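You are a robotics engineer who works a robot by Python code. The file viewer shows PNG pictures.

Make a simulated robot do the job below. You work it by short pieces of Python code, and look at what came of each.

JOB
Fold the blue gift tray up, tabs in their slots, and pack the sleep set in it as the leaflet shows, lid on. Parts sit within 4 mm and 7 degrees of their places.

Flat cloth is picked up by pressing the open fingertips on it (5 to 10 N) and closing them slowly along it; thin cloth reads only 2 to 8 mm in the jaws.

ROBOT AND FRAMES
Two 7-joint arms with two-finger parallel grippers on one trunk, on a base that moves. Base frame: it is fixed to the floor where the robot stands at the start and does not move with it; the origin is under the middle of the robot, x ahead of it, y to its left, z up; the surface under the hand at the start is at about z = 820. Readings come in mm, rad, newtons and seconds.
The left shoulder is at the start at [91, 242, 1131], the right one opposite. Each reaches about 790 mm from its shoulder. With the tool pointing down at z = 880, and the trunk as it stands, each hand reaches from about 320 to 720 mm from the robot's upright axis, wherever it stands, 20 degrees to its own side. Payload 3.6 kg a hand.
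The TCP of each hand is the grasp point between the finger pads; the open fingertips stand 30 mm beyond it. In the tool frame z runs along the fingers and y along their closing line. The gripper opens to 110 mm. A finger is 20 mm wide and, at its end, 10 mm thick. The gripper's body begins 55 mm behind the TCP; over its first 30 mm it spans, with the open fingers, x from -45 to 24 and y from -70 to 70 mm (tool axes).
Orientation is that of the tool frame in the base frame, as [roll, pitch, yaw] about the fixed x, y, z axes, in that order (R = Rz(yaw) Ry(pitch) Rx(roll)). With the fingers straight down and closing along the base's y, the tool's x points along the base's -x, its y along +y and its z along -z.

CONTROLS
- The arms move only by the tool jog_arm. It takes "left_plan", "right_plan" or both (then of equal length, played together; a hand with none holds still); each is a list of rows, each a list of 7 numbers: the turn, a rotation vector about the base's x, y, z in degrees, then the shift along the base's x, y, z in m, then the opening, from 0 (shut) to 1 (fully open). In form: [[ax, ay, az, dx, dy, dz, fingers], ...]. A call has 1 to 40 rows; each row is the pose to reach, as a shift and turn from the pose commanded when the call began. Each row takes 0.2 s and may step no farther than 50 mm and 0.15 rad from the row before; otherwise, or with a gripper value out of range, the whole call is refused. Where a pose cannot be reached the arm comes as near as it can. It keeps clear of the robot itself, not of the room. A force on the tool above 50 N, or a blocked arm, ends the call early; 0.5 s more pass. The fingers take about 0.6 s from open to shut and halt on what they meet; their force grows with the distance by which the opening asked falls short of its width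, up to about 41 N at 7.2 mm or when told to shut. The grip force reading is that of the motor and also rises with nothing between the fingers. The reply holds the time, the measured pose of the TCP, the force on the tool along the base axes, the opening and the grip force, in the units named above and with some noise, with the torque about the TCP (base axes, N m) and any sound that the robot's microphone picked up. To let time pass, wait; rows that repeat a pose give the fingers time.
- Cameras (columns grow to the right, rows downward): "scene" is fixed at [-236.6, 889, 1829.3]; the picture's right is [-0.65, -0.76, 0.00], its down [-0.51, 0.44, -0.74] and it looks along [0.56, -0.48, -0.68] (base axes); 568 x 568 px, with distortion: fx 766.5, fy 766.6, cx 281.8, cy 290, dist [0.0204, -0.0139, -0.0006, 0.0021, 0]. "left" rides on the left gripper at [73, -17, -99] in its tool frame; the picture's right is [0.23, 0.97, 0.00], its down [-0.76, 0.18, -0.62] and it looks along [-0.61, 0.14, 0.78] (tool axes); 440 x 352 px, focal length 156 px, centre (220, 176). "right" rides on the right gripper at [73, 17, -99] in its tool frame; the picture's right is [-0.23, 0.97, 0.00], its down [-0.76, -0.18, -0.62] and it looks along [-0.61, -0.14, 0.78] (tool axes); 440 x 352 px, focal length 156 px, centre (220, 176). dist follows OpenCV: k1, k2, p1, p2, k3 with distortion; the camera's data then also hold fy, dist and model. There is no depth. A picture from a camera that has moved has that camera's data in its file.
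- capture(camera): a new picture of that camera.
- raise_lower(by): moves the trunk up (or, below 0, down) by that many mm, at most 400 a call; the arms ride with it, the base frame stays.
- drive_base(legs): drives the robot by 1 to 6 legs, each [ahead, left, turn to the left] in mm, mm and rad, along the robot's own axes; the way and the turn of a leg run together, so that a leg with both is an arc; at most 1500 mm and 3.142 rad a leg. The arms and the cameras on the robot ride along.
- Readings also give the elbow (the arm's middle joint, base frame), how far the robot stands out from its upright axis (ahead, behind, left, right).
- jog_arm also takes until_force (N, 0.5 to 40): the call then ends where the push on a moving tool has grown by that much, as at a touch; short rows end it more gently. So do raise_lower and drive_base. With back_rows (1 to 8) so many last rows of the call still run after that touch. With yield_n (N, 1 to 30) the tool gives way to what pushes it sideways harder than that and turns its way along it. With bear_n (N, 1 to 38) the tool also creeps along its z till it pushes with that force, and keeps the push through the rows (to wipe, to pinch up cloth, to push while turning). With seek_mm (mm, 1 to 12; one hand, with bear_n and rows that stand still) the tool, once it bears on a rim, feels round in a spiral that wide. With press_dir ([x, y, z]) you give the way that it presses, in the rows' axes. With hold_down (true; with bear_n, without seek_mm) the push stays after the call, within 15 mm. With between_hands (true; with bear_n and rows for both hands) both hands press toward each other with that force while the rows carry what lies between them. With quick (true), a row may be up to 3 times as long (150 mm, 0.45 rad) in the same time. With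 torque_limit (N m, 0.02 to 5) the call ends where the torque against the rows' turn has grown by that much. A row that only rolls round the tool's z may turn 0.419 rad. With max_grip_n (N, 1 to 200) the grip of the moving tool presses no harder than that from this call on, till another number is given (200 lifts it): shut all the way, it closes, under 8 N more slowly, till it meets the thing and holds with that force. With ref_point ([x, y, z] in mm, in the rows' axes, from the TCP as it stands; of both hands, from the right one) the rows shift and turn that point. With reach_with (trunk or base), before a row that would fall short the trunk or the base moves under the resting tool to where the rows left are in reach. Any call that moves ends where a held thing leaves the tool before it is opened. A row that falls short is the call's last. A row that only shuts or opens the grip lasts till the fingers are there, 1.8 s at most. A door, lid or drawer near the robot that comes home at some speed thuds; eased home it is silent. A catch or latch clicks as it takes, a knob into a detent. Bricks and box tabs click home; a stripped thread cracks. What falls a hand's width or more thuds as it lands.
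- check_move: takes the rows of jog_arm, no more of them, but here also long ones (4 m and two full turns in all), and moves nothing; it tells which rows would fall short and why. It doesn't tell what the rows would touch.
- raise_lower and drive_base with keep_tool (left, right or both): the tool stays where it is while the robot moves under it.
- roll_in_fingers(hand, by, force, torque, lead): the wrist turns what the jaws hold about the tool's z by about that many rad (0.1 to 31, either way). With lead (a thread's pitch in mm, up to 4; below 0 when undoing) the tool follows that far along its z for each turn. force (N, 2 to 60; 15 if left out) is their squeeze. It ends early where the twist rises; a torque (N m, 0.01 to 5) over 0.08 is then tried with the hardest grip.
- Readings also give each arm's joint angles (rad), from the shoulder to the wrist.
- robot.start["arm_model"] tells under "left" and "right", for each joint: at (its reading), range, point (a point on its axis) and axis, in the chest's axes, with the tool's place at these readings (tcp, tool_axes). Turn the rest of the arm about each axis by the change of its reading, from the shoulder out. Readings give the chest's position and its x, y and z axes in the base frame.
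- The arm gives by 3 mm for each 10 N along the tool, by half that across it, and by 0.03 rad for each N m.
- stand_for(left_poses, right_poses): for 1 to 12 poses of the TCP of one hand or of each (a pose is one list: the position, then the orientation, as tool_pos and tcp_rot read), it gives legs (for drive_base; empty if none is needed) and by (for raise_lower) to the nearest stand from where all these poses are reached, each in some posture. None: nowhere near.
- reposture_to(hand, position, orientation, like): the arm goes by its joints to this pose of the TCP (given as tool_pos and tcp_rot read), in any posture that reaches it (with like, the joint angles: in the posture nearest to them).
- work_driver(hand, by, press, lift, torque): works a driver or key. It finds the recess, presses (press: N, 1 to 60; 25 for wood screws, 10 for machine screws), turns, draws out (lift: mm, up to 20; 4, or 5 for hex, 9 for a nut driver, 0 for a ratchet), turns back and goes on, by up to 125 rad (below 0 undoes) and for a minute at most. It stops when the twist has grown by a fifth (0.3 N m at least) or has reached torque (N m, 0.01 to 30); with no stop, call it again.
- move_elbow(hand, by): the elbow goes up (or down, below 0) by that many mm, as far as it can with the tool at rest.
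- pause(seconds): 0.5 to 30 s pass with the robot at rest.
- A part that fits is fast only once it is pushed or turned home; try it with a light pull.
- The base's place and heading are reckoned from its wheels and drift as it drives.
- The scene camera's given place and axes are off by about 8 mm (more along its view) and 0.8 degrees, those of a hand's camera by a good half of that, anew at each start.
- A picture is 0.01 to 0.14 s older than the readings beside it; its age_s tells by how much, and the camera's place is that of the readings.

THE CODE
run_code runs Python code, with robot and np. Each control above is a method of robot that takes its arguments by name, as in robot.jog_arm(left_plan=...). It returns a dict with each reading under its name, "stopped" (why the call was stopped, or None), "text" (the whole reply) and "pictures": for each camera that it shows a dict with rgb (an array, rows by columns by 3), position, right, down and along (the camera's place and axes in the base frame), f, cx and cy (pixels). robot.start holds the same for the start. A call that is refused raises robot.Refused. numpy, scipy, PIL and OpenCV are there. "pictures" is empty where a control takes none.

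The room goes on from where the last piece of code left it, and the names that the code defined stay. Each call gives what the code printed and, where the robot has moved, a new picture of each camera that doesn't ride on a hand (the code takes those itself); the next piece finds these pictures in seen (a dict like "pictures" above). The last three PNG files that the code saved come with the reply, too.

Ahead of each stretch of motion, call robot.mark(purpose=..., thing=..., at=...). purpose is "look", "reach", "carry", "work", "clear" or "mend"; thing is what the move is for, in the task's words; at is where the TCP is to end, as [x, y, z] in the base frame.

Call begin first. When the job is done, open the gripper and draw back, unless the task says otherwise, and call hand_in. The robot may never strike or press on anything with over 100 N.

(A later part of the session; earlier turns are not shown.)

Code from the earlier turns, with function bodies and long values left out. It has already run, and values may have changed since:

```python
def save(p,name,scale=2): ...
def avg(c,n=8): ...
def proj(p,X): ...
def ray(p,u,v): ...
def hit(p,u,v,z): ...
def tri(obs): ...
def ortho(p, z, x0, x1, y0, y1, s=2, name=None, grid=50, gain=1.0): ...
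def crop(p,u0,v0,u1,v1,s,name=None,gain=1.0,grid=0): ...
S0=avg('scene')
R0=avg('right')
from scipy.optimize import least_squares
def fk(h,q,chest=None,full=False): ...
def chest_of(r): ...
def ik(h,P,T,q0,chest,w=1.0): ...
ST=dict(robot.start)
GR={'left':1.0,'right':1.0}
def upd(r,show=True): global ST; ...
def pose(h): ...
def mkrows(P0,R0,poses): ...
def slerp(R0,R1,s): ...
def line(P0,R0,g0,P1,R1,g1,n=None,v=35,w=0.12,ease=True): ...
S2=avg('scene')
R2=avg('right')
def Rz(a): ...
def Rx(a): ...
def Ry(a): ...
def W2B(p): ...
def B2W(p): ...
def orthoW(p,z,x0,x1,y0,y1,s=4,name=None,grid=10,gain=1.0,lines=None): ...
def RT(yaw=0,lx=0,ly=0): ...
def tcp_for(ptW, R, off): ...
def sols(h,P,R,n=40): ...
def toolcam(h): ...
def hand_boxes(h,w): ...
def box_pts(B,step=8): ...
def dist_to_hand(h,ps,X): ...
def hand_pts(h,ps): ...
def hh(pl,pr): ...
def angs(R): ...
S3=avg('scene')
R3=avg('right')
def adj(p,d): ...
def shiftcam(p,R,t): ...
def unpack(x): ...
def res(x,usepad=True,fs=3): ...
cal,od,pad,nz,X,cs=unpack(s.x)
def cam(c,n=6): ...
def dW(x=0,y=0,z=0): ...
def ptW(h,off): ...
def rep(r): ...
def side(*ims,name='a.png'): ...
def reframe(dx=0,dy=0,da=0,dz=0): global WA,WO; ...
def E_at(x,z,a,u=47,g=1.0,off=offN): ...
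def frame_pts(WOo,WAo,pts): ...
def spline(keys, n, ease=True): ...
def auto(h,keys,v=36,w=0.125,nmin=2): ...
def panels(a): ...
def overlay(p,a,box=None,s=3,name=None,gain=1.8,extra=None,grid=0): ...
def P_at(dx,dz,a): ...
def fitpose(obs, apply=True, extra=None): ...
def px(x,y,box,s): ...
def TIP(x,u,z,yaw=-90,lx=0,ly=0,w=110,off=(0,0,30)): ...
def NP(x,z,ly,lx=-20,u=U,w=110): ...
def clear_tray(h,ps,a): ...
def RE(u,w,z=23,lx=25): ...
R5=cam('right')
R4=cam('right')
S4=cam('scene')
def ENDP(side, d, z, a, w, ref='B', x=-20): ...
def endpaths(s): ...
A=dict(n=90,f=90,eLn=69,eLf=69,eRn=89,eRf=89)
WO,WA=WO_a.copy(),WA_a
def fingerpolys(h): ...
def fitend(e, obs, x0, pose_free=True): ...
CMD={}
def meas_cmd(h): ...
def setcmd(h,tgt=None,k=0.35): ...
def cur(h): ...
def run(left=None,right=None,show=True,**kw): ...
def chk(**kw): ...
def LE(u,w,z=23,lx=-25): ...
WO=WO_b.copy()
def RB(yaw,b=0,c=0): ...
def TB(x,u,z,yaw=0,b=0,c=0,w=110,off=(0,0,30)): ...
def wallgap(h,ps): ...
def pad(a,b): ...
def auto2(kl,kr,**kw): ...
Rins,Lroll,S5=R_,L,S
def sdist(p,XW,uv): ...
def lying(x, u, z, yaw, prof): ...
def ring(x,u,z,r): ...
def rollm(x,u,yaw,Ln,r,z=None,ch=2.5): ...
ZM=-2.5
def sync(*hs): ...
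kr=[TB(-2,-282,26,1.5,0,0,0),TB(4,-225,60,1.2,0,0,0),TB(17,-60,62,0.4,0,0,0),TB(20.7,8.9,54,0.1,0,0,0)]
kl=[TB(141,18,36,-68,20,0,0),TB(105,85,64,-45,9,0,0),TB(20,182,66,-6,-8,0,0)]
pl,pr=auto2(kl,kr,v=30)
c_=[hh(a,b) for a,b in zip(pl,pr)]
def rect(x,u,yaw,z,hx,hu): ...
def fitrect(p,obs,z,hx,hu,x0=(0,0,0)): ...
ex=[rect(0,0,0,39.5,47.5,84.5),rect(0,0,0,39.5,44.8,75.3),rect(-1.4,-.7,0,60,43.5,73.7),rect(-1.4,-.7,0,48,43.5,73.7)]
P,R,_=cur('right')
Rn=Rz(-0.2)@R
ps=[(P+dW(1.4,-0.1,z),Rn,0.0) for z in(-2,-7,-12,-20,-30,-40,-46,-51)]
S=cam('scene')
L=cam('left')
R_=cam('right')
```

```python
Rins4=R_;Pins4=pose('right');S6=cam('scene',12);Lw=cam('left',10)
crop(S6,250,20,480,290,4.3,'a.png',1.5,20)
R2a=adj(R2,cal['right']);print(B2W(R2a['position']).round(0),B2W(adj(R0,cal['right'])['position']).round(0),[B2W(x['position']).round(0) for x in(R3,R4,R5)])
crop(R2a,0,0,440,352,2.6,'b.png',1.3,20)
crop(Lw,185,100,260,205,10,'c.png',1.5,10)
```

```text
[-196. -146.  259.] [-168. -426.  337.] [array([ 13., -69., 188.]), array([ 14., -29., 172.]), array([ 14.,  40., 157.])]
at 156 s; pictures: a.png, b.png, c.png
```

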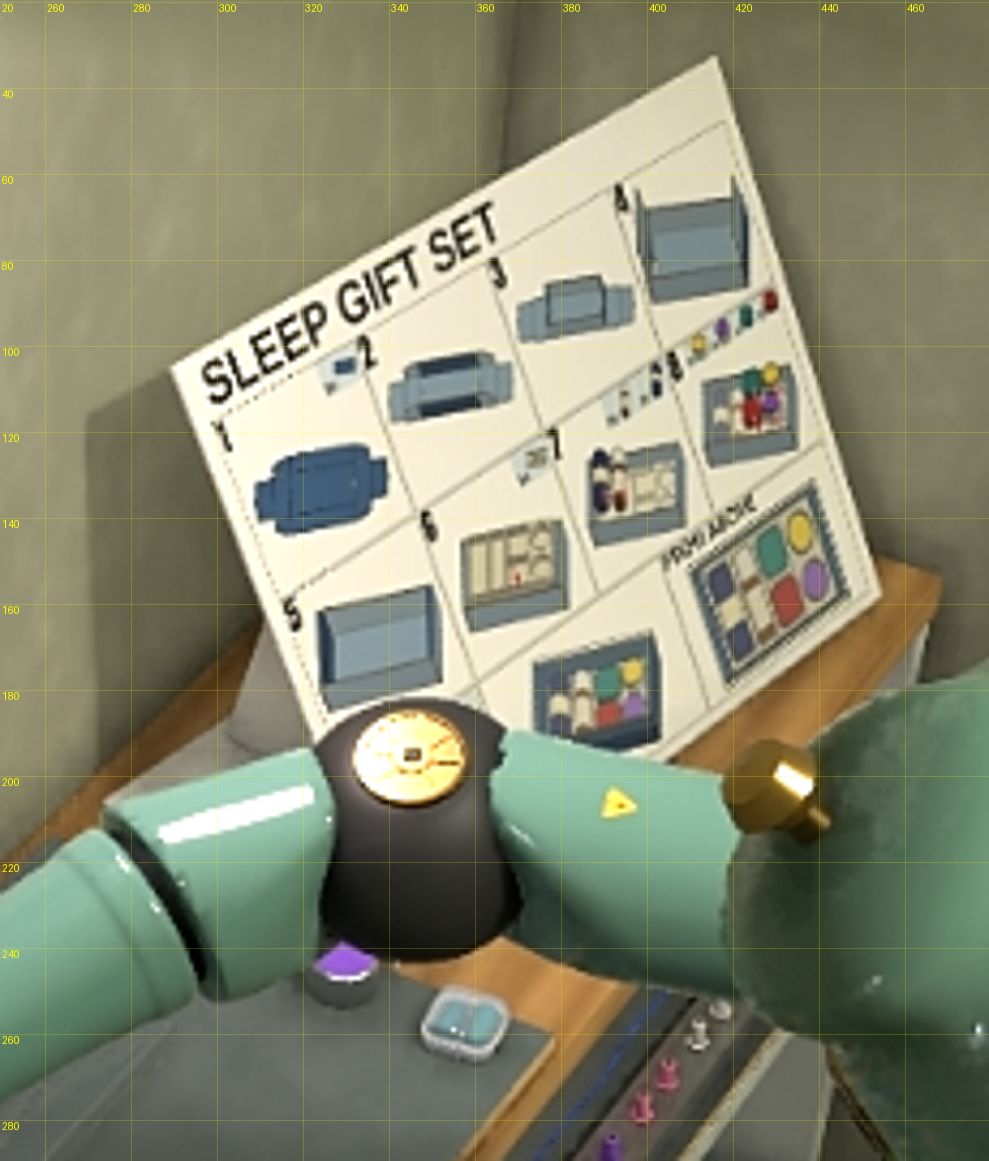

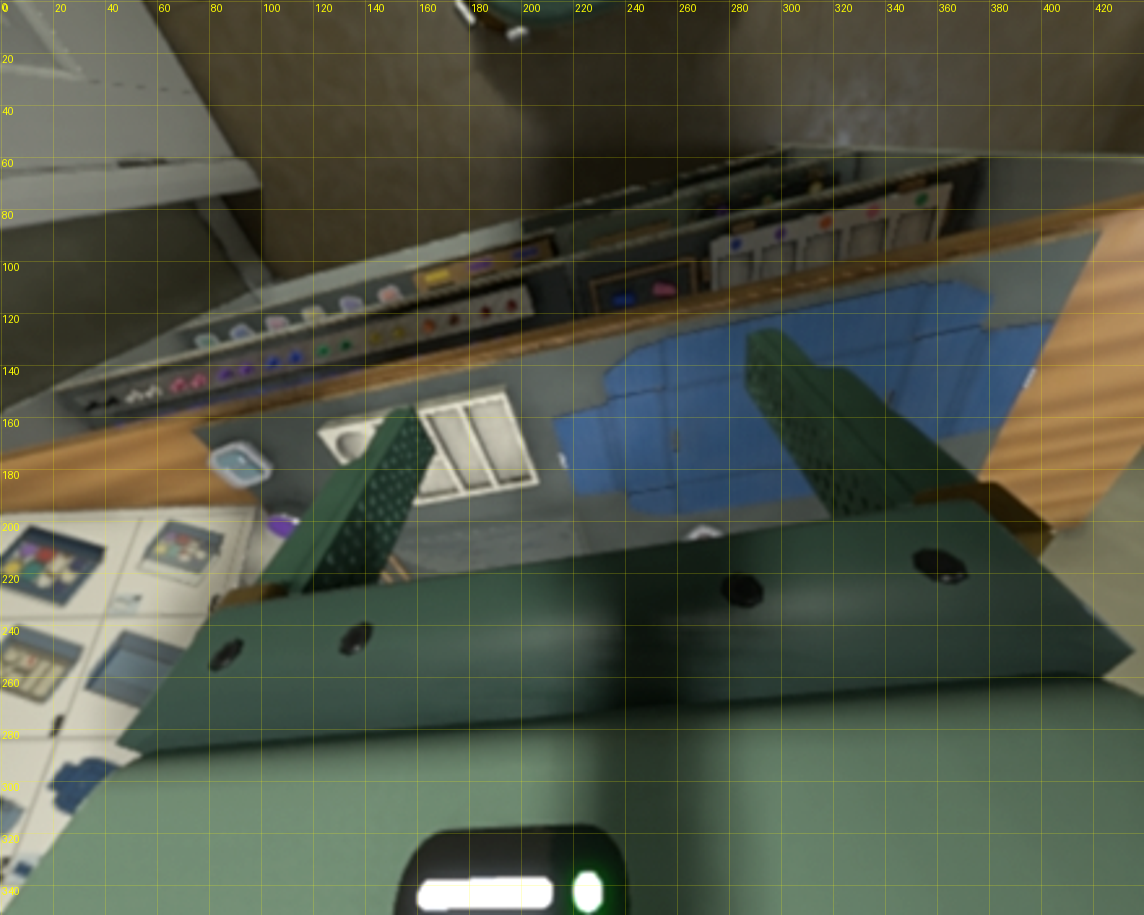

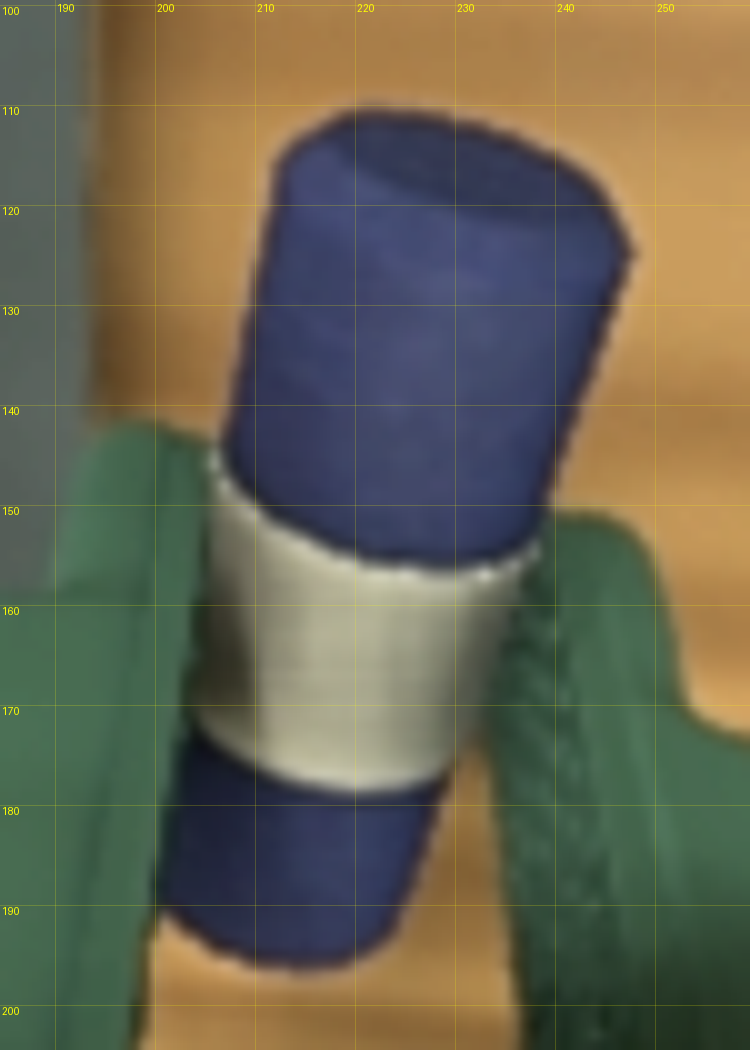

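```python
BL=B2W(hit(S6,341.8,240.5,WO[2]-7));BR=B2W(hit(S6,454.5,158,WO[2]-7));e=(BR-BL)/np.linalg.norm(BR-BL);nrm=np.cross([0,0,1],e)
def lf(x): v=x[0]*(np.cos(x[1])*np.array([0,0,1])+np.sin(x[1])*nrm);return np.array([BL+v,BR+v])
s=least_squares(lambda x:(proj(S6,W2B(lf(x)))-[(289.3,104.7),(416,32.5)]).ravel(),[250,.3]);TL,TR=lf(s.x);print(BL.round(),BR.round(),TL.round(),TR.round(),s.x,s.fun.round(1))
print('stand',[B2W(hit(S6,*uv,WO[2]-7)).round() for uv in[(274,206),(302,186)]])
LEAF=np.array([BL+a*(BR-BL)+b*(TL-BL) for a in np.linspace(0,1,40) for b in np.linspace(0,1,30)])
def leafgap(ps,h='right'): return [round(float(dist_to_hand(h,p,W2B(LEAF))),0) for p in ps]
def intool(h,X,PR=None): P,R=PR or pose(h);return B2W(P+np.asarray(X)@R.T)
def rolltool(x):
    a=Ry(x[3])@Rz(x[4])
    pts=lying(0,0,0,0,[(-37.5,11.1),(-35,13.6),(35,13.6),(37.5,11.1)])
    return pts@a.T+x[:3]
oR=[(211.7,116),(209.3,130),(206.5,143),(200.6,190),(206,194.8),(215,196.8),(223.5,193.5),(229,177.5),(239.3,149),(244,135),(247.8,124.5),(243.5,116.5),(232,111.3),(221,110)]
s=least_squares(lambda x:np.r_[sdist(Lw,intool('left',rolltool(x)),oR),x[1]*.5,x[4]*.3],[0,0,26,0,0]);print(s.x.round(1),s.fun.round(1));RT_=s.x
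crop(Rins,90,180,180,240,11,'a.png',1.8,10);crop(adj(S2,cal['scene']),260,210,330,260,14,'b.png',1.5,10)
S7=[x for x in(S5,S4,S3,adj(S0,cal['scene']))];crop(S7[-1],260,210,330,260,14,'c.png',1.5,10)
```

```text
[  13. -495.   -7.] [ -55. -904.   -7.] [ 161. -520.  248.] [  93. -928.  248.] [296.26118405   0.53147192] [ 0.2 -1.2 -0.1  1.2]
stand [array([ 194., -515.,   -7.]), array([ 183., -611.,   -7.])]
[ 0.5 -1.  26.4  0.3 -0.1] [ 0.1 -0.1  0.2 -0.2  0.1  0.1  0.1 -0.5  0.  -0.1  0.1  0.1  0.1 -0.1
 -0.5 -0. ]
at 156 s; pictures: a.png, b.png, c.png
```

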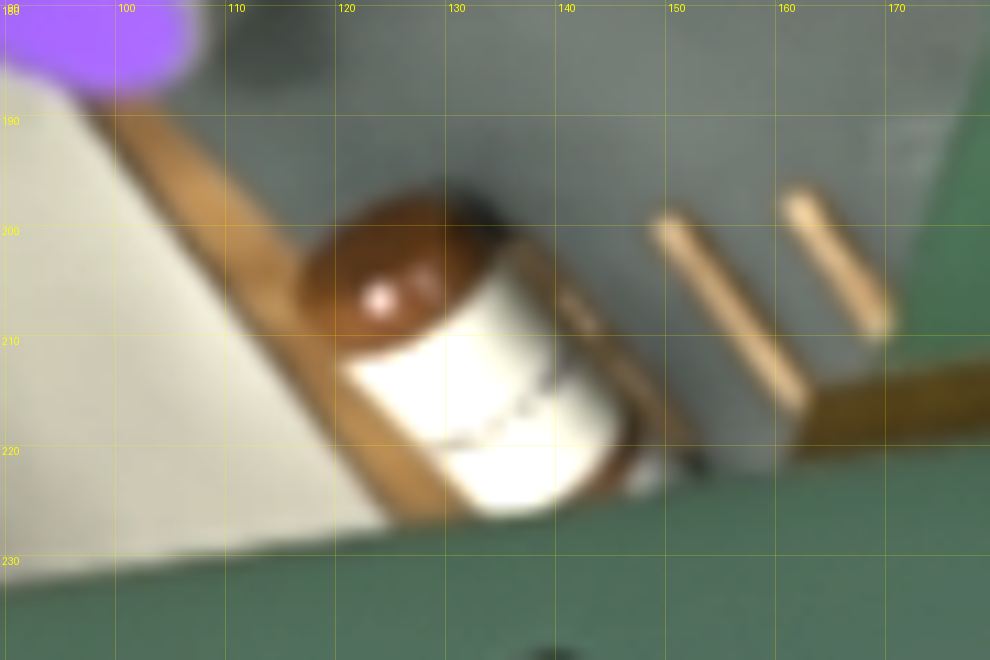

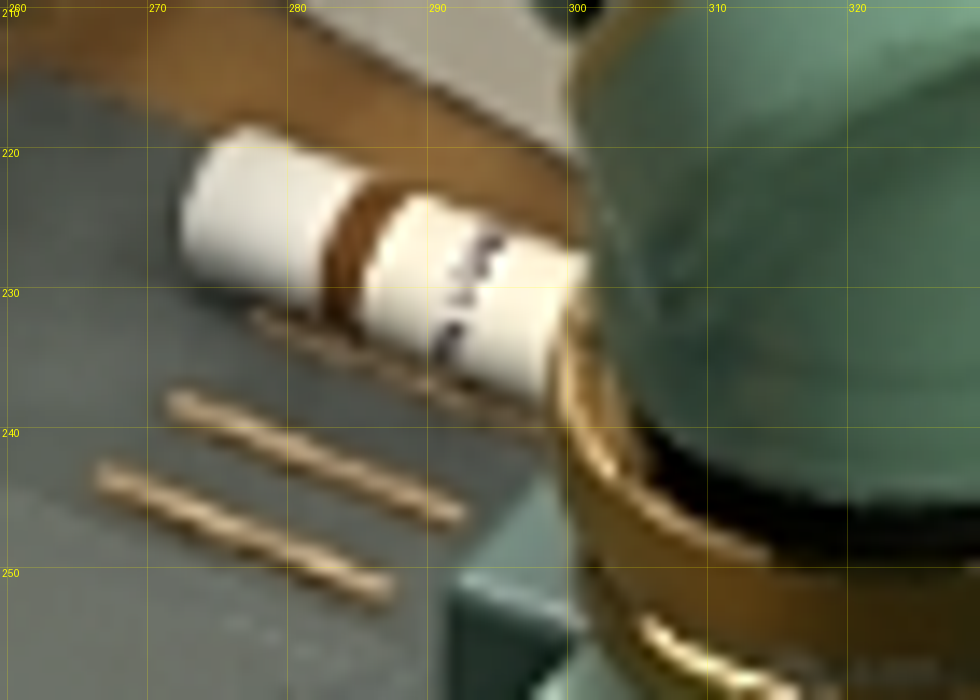

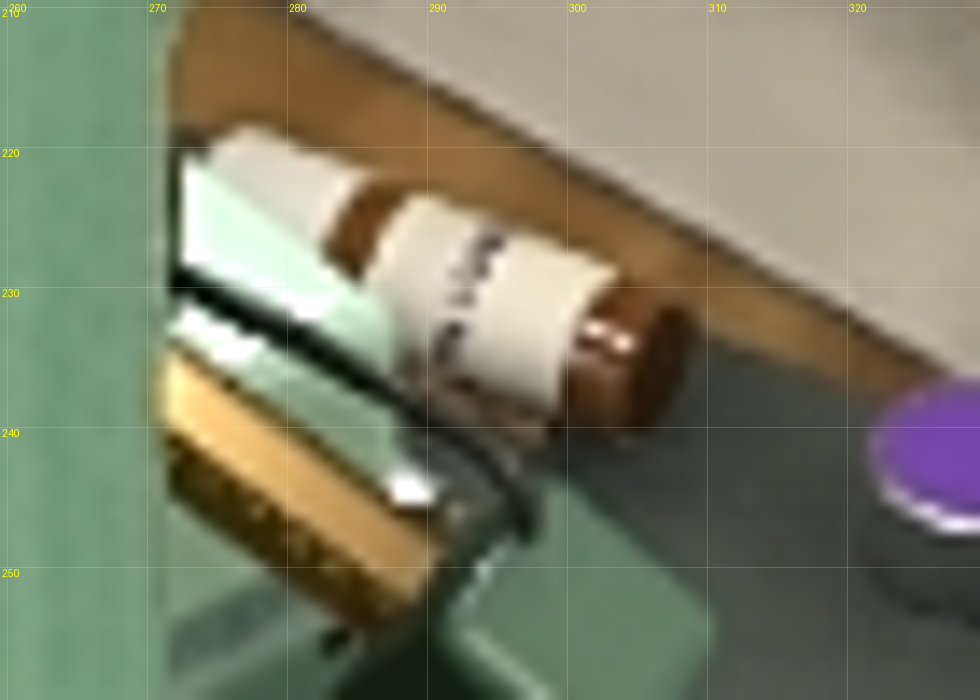

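```python
s=fitrect(Rins4,{1:(81.5,99.5),2:(146.5,190.5),3:(299.5,162.5),0:(311,31.5)},12.3,43.5,73.7);print(s)
print('rim',[B2W(hit(Rins4,*uv,WO[2]+40)).round(1) for uv in[(128,213),(326.5,181),(318,179),(348,15),(133,206),(47,108)]])
S0a=adj(S0,cal['scene']);S2a=adj(S2,cal['scene'])
def botm(x,u,yaw,Ln=75,r=11,z=None): return lying(x,u,(ZM+r) if z is None else z,yaw,[(-Ln/2,r-1.5),(-Ln/2+1.5,r),(Ln/2-1,r),(Ln/2,r-1)])
oS=[(272.3,225),(274.3,220.5),(277.5,218.5),(285,221.5),(302,228),(309,232),(308,237),(304,241),(299,238.7),(282,231.7),(273.5,228)]
oRr=[(116.7,206),(121,199.7),(128,197),(133,200),(120,212),(131,224)]
s=least_squares(lambda x:np.r_[sdist(S0a,botm(*x),oS),sdist(Rins,botm(*x),oRr)],[113,-450,1.6,75,11]);print(s.x.round(1),s.fun.round(1));BOT=s.x
setcmd('right');setcmd('left')
kr=[TB(22.3,8.2,7,0.1,0,0,14),TB(22,8,24,0,0,0,16),TB(24,0,56,0,0,0,20),TB(45,-120,76,1,-4,0,28),TB(95,-340,72,1.6,-12,0,32),TB(BOT[0]-6,BOT[1]+12,58,1.6,-14,0,32)]
pr=[kr[0],kr[0]];sv=CMD['right'],GR['right'];CMD['right']=kr[0][:2];GR['right']=kr[0][2];pr+=auto('right',kr[1:],v=42);CMD['right'],GR['right']=sv
n=len(pr);pl=[cur('left')]*7+auto('left',[TB(6,100,66,-2,-3,0,0),TB(0.5,49.5,56,0,0,0,0)],nmin=n-7)
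print(n,len(pl),[hh(a,b) for a,b in zip(pl,pr)],leafgap(pr),clear_tray('right',pr,A));chk(left=pl,right=pr)
```

```text
(array([-0.52,  0.21, -0.08]), np.float64(0.5))
rim [array([ 42.6, -80.6,  40. ]), array([43.2, 82.6, 40. ]), array([39.8, 76.3, 40. ]), array([-46.3,  75.4,  40. ]), array([ 35.3, -71. ,  40. ]), array([-45.6, -71.1,  40. ])]
[ 109.6 -449.7   -2.    75.8   11.1] [ 0.2 -0.1 -0.3 -0.   0.9  1.1  0.4 -0.2 -0.8 -0.2 -0.1 -0.9 -0.3  0.2
  0.6  0.1 -0.2]
19 19 [57.8, 57.8, 50.7, 46.3, 52.5, 68.3, 96.9, 124.6, 149.7, 172.0, 194.5, 216.7, 238.0, 257.6, 274.9, 289.9, 303.1, 314.3, 323.8] [441.0, 441.0, 442.0, 442.0, 437.0, 422.0, 395.0, 359.0, 324.0, 289.0, 253.0, 216.0, 180.0, 146.0, 116.0, 88.0, 64.0, 43.0, 26.0] [13.7, 13.7, 14.0, 13.6, 20.9, 26.3, 30.9, 34.2, 38.1, 63.1, 98.0, 132.0, 154.1, 179.6, 205.0, 228.2, 248.8, 266.6, 281.3]
right hand would fall short: row 16, 17, 18, 19 (row 16: joint 7 at its end (1 is at the shoulder); short by 25.0 mm and 0.017 rad; another posture of the arm reaches the last pose; with reach_with the robot looks for a place from which the rows are in reach)
at 156 s; pictures: scene
```

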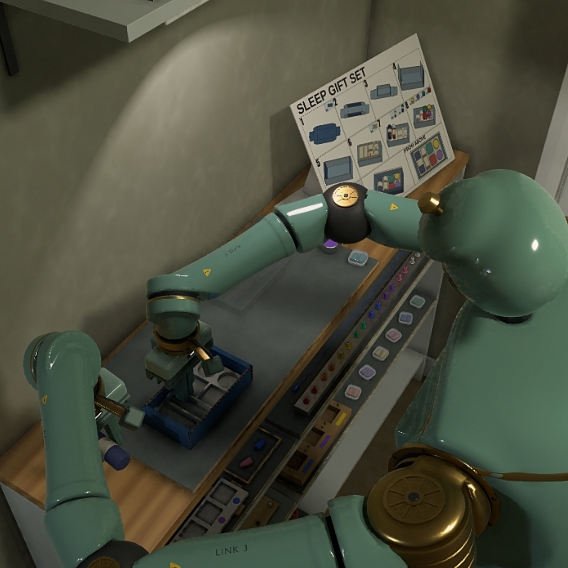

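```python
print('shoulder',B2W(np.array(ST['chest position'])+np.array([19.3,-241.9,0])@np.array(ST['chest axes'])).round(),'elbow',B2W(ST['right_elbow']).round())
for b,c in[(0,0),(-6,0),(-13,0),(-13,-10),(-13,10),(-13,-20),(0,-15)]:
    print(b,c,end=' ');chk(right=[TB(24,0,60,0,0,0,20),TB(45,-200,76,0,b/2,c/2,28),TB(104,-440,58,0,b,c,32),TB(110,-450,6,0,b,c,32)])
```

```text
shoulder [-434. -299.  299.] elbow [-128. -229.  298.]
0 0 right hand would fall short: row 3, 4 (row 3: joint 7 at its end (1 is at the shoulder); short by 104.0 mm and 0.0 rad; another posture of the arm reaches the last pose; with reach_with the robot looks for a place from which the rows are in reach)
-6 0 right hand would fall short: row 3, 4 (row 3: joint 7 at its end (1 is at the shoulder); short by 87.0 mm and 0.017 rad; another posture of the arm reaches the last pose; with reach_with the robot looks for a place from which the rows are in reach)
-13 0 right hand would fall short: row 3, 4 (row 3: joint 7 at its end (1 is at the shoulder); short by 65.0 mm and 0.017 rad; another posture of the arm reaches the last pose; with reach_with the robot looks for a place from which the rows are in reach)
-13 -10 every row is in reach
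-13 10 right hand would fall short: row 3, 4 (row 3: joint 7 at its end (1 is at the shoulder); short by 141.0 mm and 0.087 rad; another posture of the arm reaches the last pose; with reach_with the robot looks for a place from which the rows are in reach)
-13 -20 every row is in reach
0 -15 every row is in reach
at 156 s; pictures: scene
```

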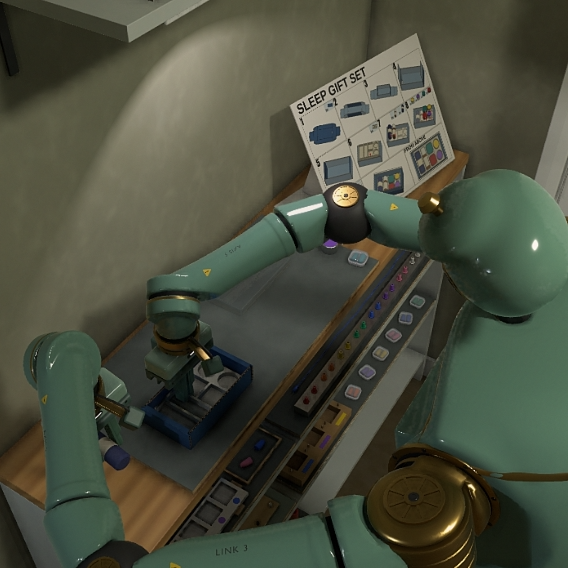

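```python
for x,b,c in[(110,-13,-10),(110,-16,-12),(122,-15,-12),(134,-15,-12),(134,-18,-14),(134,-13,-14)]:
    g_=TB(x,-450,8.6,0,b,c,30,off=(0,0,26.5));print(x,b,c,leafgap([g_]),wallgap('right',[g_]),end=' ')
    chk(right=[TB(24,0,60,0,0,0,20),TB(45,-200,76,0,b/2,c/2,28),TB(x-12,-432,58,0,b,c,32),g_])
kr=[TB(22.3,8.2,7,0.1,0,0,14),TB(22,8,24,0,0,0,16),TB(24,0,56,0,0,0,20),TB(45,-120,76,0,-4,-4,28),TB(92,-335,72,0,-13,-11,32),TB(112,-432,54,0,-16,-13,32)]
pr=[kr[0],kr[0]];sv=CMD['right'],GR['right'];CMD['right']=kr[0][:2];GR['right']=kr[0][2];pr+=auto('right',kr[1:],v=42);CMD['right'],GR['right']=sv
n=len(pr);pl=[cur('left')]*7+auto('left',[TB(6,100,66,-2,-3,0,0),TB(0,49.5,56,0,0,0,0)],nmin=n-7)
print(n,len(pl),[hh(a,b) for a,b in zip(pl,pr)],leafgap(pr),clear_tray('right',pr,A));chk(left=pl,right=pr)
```

```text
110 -13 -10 [5.0] [75.0] every row is in reach
110 -16 -12 [9.0] [78.0] every row is in reach
122 -15 -12 [10.0] [66.0] every row is in reach
134 -15 -12 [14.0] [54.0] every row is in reach
134 -18 -14 [18.0] [57.0] every row is in reach
134 -13 -14 [10.0] [57.0] every row is in reach
18 18 [57.8, 57.8, 50.1, 46.8, 55.1, 75.8, 109.5, 139.2, 163.3, 186.3, 208.8, 230.4, 250.2, 267.5, 282.4, 295.2, 306.1, 315.3] [441.0, 441.0, 442.0, 442.0, 435.0, 415.0, 383.0, 344.0, 308.0, 271.0, 233.0, 196.0, 160.0, 128.0, 99.0, 74.0, 52.0, 35.0] [13.7, 13.7, 14.0, 13.7, 22.2, 27.8, 32.3, 33.7, 47.0, 79.8, 118.6, 140.1, 165.2, 191.3, 215.4, 236.7, 255.2, 270.1]
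every row is in reach
at 156 s; pictures: scene
```

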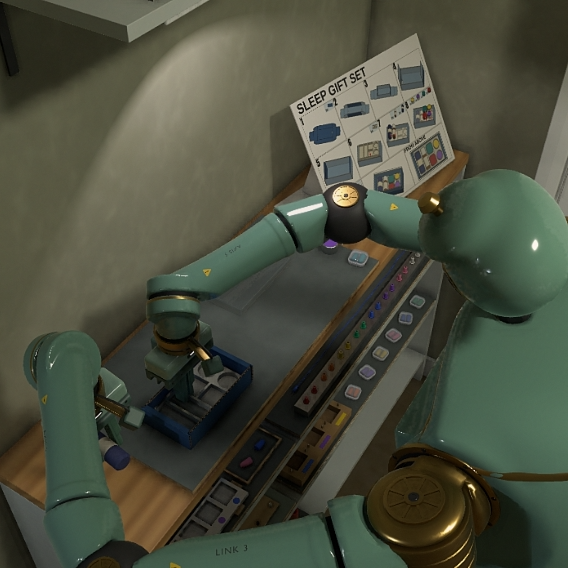

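```python
robot.mark(purpose='carry',thing='roll (right hand goes on to the bottle)',at=pl[-1][0].tolist())
r=run(left=pl,right=pr)
S=cam('scene');L=cam('left',10);R_=cam('right',10);Rbot=R_;Lh=L
crop(R_,0,0,440,264,2.6,'a.png',1.3,20)
ins=lambda x=-0.5,u=0.2,z=12.3:[rect(x,u,0,z,43.5,73.7),rect(x,u+55.2,0,z,39.5,15.15),rect(x,u+23,0,z,39.5,12.65),rect(x+20.8,u-12.4,0,z,18.65,18.65),rect(x-20.8,u-12.4,0,z,18.65,18.65),ring(x+20.5,u-52.8,z,17.2),ring(x-20.5,u-52.8,z,17.2),rect(x,u,0,40,47.5,83.5),rect(x,u,0,40,44.8,74.5)]
overlay(L,None,(60,40,300,230),4.5,'b.png',2.0,extra=ins(),grid=20)
```

```text
t 160.5 stopped:  {}
  left tipW [0.5, 49.3, 55.6] ang [0.1, 0.0, -0.2] F_W [0.2, 0.3, 0.2] w 26.6 15.5 q [1.62, 0.42, -1.43, 1.56, 2.1, -2.02, 1.77]
  right tipW [112.6, -433.2, 55.2] ang [3.5, -15.9, -13.5] F_W [0.1, -0.0, 0.0] w 32.5 0.1 q [2.08, 0.74, -2.22, 1.37, -2.03, 1.38, -2.89]
at 160 s; pictures: scene, a.png, b.png
```

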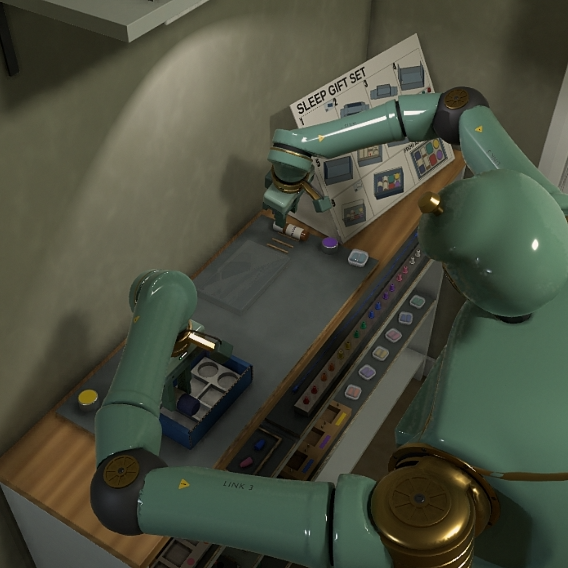

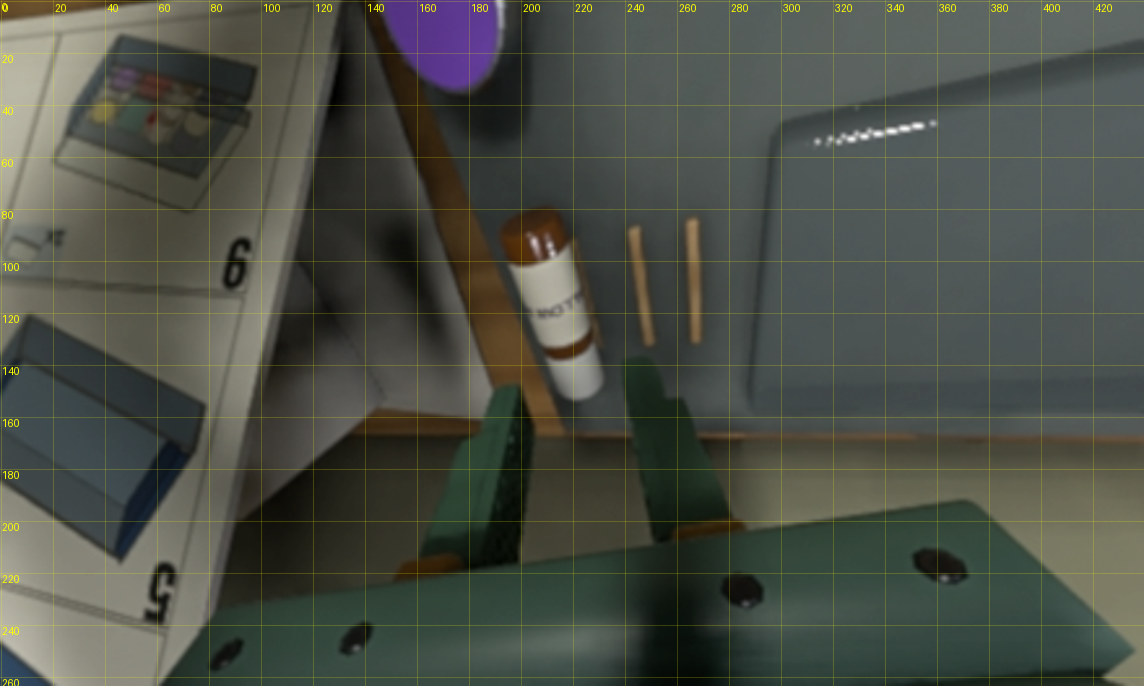

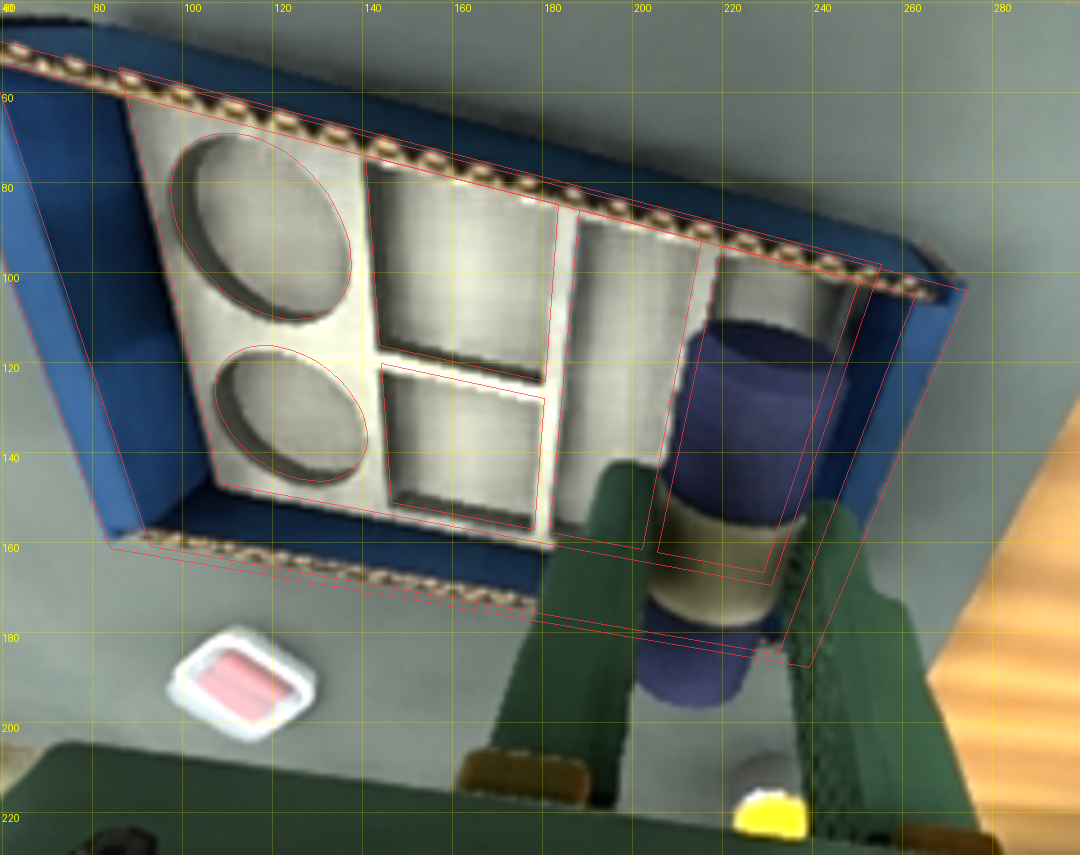

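```python
sync('left')
ps=[TB(0.1,49.4,z,0,0,0,0) for z in(48,38,29,22,16)]
robot.mark(purpose='carry',thing='roll',at=ps[-1][0].tolist())
r=run(left=ps,until_force=3)
L=cam('left');overlay(L,None,(130,40,320,230),5,'b.png',2.4,extra=ins(),grid=20)
crop(Rbot,180,70,250,165,11,'a.png',1.8,10)
```

```text
t 162.7 stopped: stopped in row 5 (left hand): the force on the tool changed by as much as was asked; the c {}
  left tipW [-0.3, 48.7, 22.0] ang [0.2, 0.0, -0.2] F_W [-0.5, 0.1, 0.3] w 26.6 16.1 q [1.53, 0.41, -1.42, 1.55, 2.0, -1.99, 1.74]
  right tipW [112.4, -432.8, 55.3] ang [3.5, -15.9, -13.5] F_W [0.1, -0.4, 0.8] w 32.5 0.1 q [2.08, 0.74, -2.22, 1.37, -2.03, 1.38, -2.89]
at 163 s; pictures: scene, b.png, a.png
```

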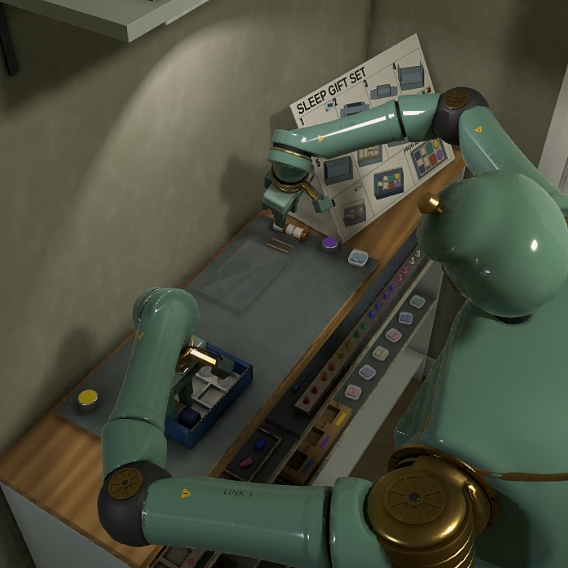

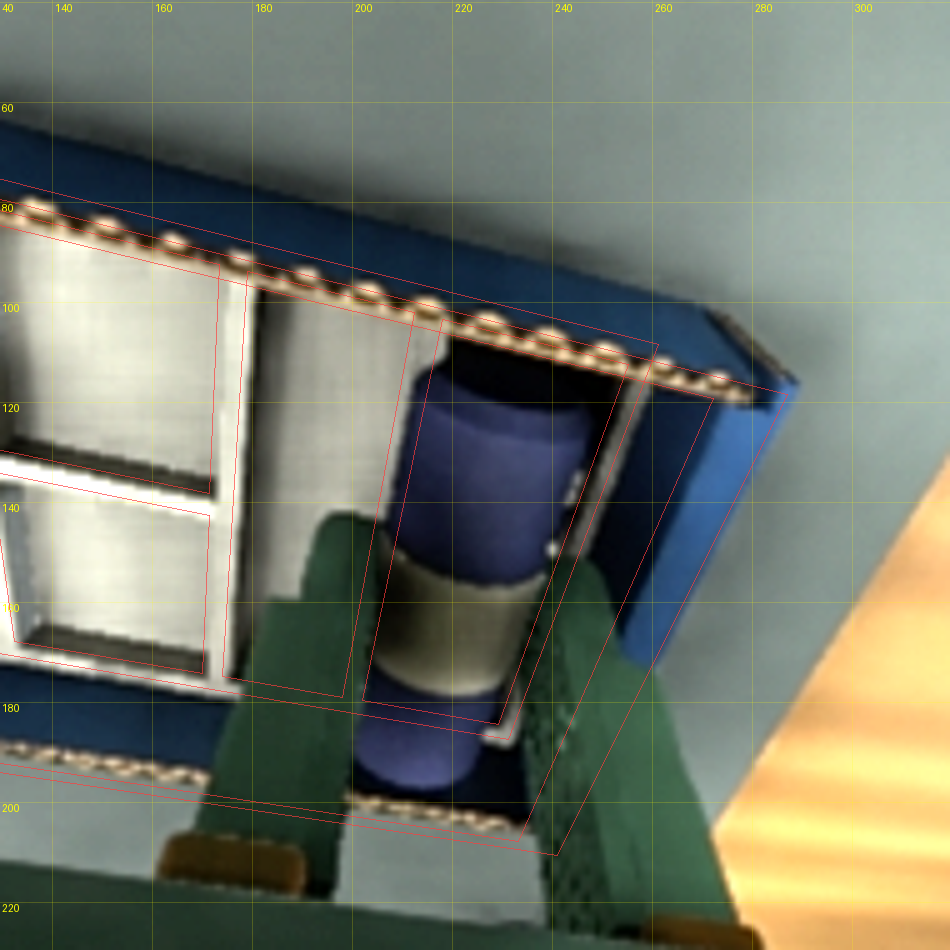

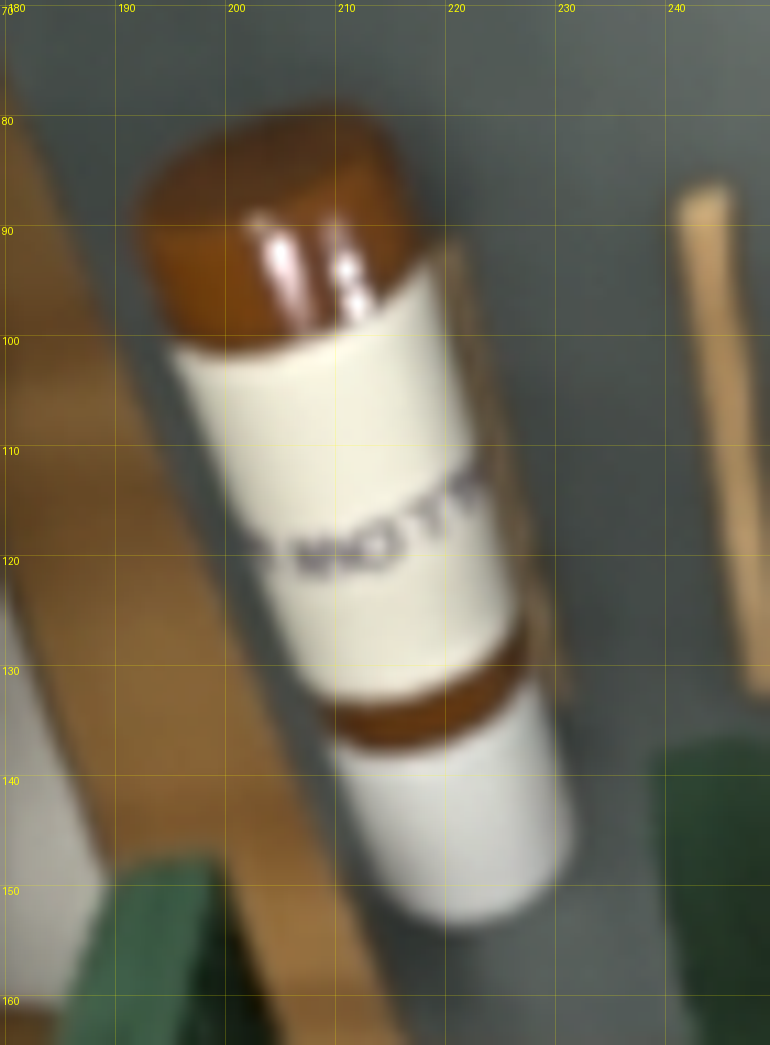

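```python
oB=[(191.7,89),(196,83),(203,80),(210,78.7),(214.5,81),(218.7,93),(226.5,125),(195.3,101.5),(207,131),(215,150.5),(221,153.8),(228,151.5),(231.6,145)]
def botm2(x,u,yaw,Ln,r,rc,z=None): return lying(x,u,(ZM+r) if z is None else z,yaw,[(-Ln/2,r-1.5),(-Ln/2+1.5,r),(Ln/2-25,r),(Ln/2-1,rc),(Ln/2,rc-1)])
s=least_squares(lambda x:sdist(Rbot,botm2(*x),oB),[110,-450,0,75,11,11]);print(s.x.round(1),s.fun.round(1));BOT=s.x
s=least_squares(lambda x:np.r_[sdist(Rbot,botm2(*x),oB),sdist(S0a,botm2(*x),oS)],[110,-450,0,75,11,11]);print(s.x.round(1),s.fun.round(1))
hz=lambda p,uv,z:B2W(hit(p,*uv,WO[2]+z)).round(1).tolist()
print('rail',hz(Rbot,(220,91),1),hz(Rbot,(231,133),1),'free rails',hz(Rbot,(243.5,87),1),hz(Rbot,(249,132.5),1),hz(Rbot,(266,84),1),'cap start',hz(Rbot,(217,138),19),'label',hz(Rbot,(206,101),19),hz(Rbot,(217,132),19))
print('foot',hz(Rbot,(131,0),-6),hz(Rbot,(189,150),-6),'strut',hz(Rbot,(147,155),-6),hz(Rbot,(114,100),-6))
# leaflet's left edge as seen now
for uv in[(130.5,0),(83,232)]:
    d=ray(Rbot,*uv);o=B2W(Rbot['position']);d=d@Rz(WA);nn=np.cross(BR-BL,TL-BL);t=(BL-o)@nn/(d@nn);print((o+t*d).round(1))
print('case',hz(Lh,(113,190),9),'mat',hz(Rbot,(217,166),-2.5))
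crop(Lh,90,172,140,210,20,'a.png',1.2,5);crop(Rins,20,98,90,152,15,'b.png',1.4,5);crop(S6,156,320,188,350,28,'c.png',1.3,5)
```

```text
[ 111.1 -449.4    1.6   77.2   11.5   11. ] [-0.2  0.2 -0.1  0.2 -0.3  0.3 -0.2  0.2 -0.1 -0.1  0.1 -0.1  0.1]
[ 110.6 -449.6    1.5   76.3   11.6   11.1] [-0.4  0.  -0.2  0.1 -0.3  0.3 -0.1  0.  -0.3 -0.3  0.5  0.5  0.2 -0.6
 -0.8  0.3  0.   0.1  0.7  0.6  0.3 -0.4 -0.6 -0.7]
rail [83.8, -438.8, 1.0] [133.2, -436.8, 1.0] free rails [83.1, -416.3, 1.0] [133.6, -415.6, 1.0] [83.2, -396.8, 1.0] cap start [125.1, -448.0, 19.0] label [82.8, -447.6, 19.0] [117.1, -445.9, 19.0]
foot [13.5, -493.5, -6.0] [166.7, -510.3, -6.0] strut [177.6, -598.5, -6.0] [80.3, -578.7, -6.0]
[  13.4 -494.3   -6.7]
[  99.3 -505.3  140.6]
case [120.0, -84.1, 9.0] mat [198.9, -472.3, -2.5]
at 163 s; pictures: a.png, b.png, c.png
```

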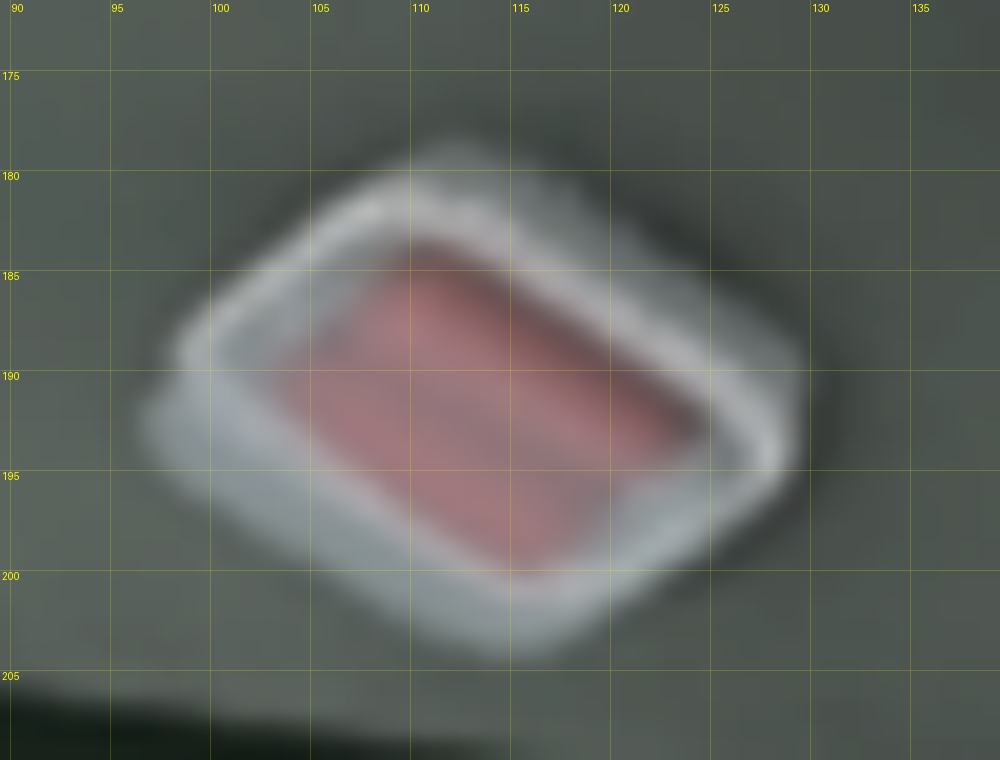

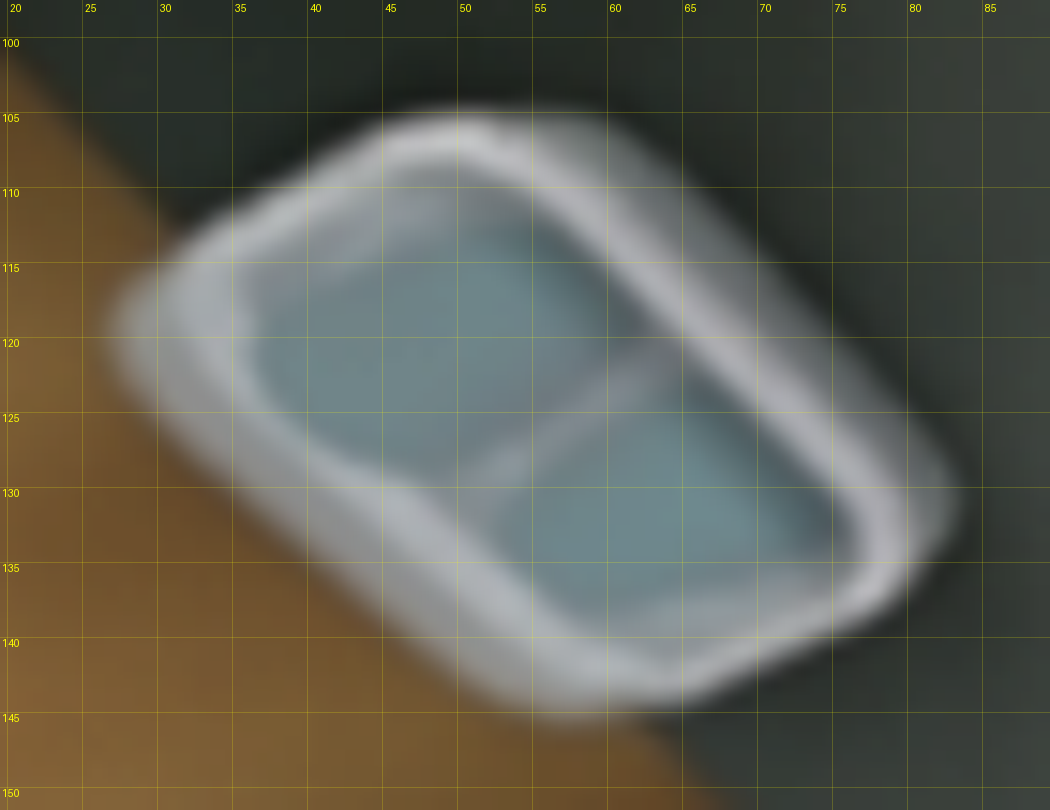

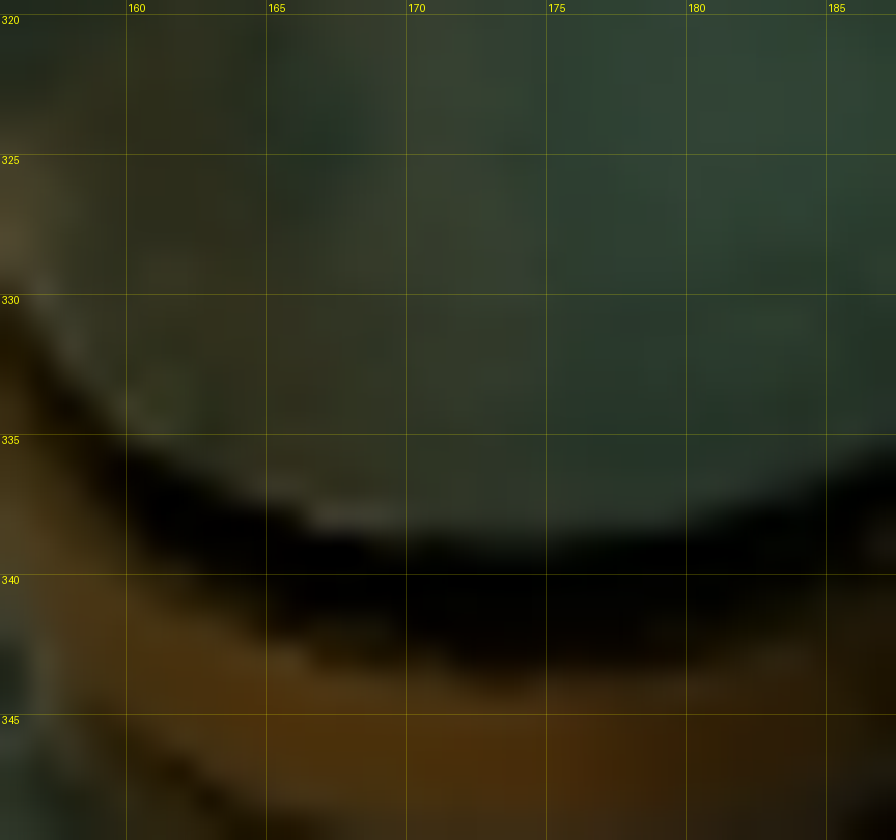

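```python
P,R=pose('right')
for uv in[(83,234),(372,192),(44,285),(435,250)]:
    o=(Rbot['position']-P)@R;d=ray(Rbot,*uv)@R
    print(uv,(o+d*(-55-o[2])/d[2]).round(1),(o+d*(24-o[0])/d[0]).round(1))
def rsq(x,u,yaw,z,a,b,rc):
    pts=[]
    for k,(sx,sy) in enumerate([(1,1),(-1,1),(-1,-1),(1,-1)]):
        t=np.linspace(0,np.pi/2,7)+k*np.pi/2;pts.append(np.c_[sx*(a/2-rc)+rc*np.cos(t),sy*(b/2-rc)+rc*np.sin(t),np.zeros(7)])
    return np.concatenate(pts)@Rz(yaw).T+[x,u,z]
def casem(x,u,yaw,a,b,h,rc): return np.r_[rsq(x,u,yaw,ZM,a,b,rc),rsq(x,u,yaw,ZM+h,a,b,rc)]
oP=[(96.5,192.5),(98.5,187.5),(104,183.3),(112.5,178.5),(118,181),(125,185.7),(129.7,190),(128.7,196),(122,200.8),(115,204.6),(108,202),(99,196.3)]
oT=[(26.7,119.5),(32,113.7),(44,106),(50,104.5),(60,105.3),(68,111.7),(79,123),(83.5,130.5),(79,138),(68,143.7),(58,145.7),(50,143.5),(36,131.5)]
for p,o,x0 in((Lh,oP,[120,-84,40]),(Rins,oT,[-46,-454,10])):
    s=least_squares(lambda x:np.r_[sdist(p,casem(*x),o),(x[6]-7)*.2],x0+[34,34,12,7]);print(s.x.round(1),s.fun.round(1))
crop(S5,156,320,188,350,28,'c.png',1.3,5);crop(S6,314,230,374,274,16,'b.png',1.3,5);crop(Rins,70,150,125,200,18,'a.png',1.8,5)
```

```text
(83, 234) [ 24.1 -52.6 -55. ] [ 24.  -52.7 -54.9]
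(372, 192) [ 23.8  54.7 -55. ] [ 24.   54.5 -55.2]
(44, 285) [ -21.6 -123.6  -55. ] [ 24. -53. -73.]
(435, 250) [-24.3  96.2 -55. ] [ 24.   54.5 -73.5]
[131.3 -88.   44.3  34.9  38.2  11.3   8.2] [-0.7  0.3  0.   0.4 -0.3  0.1 -0.2  0.2 -0.4  0.3  0.2  0.3  0.2]
[ -44.  -457.7   10.3   36.6   44.9    6.6   10.5] [ 0.  -0.2  0.3 -0.2  0.3  0.1  0.1 -0.4  0.1  0.3 -0.6  0.4  0.   0.7]
at 163 s; pictures: c.png, b.png, a.png
```

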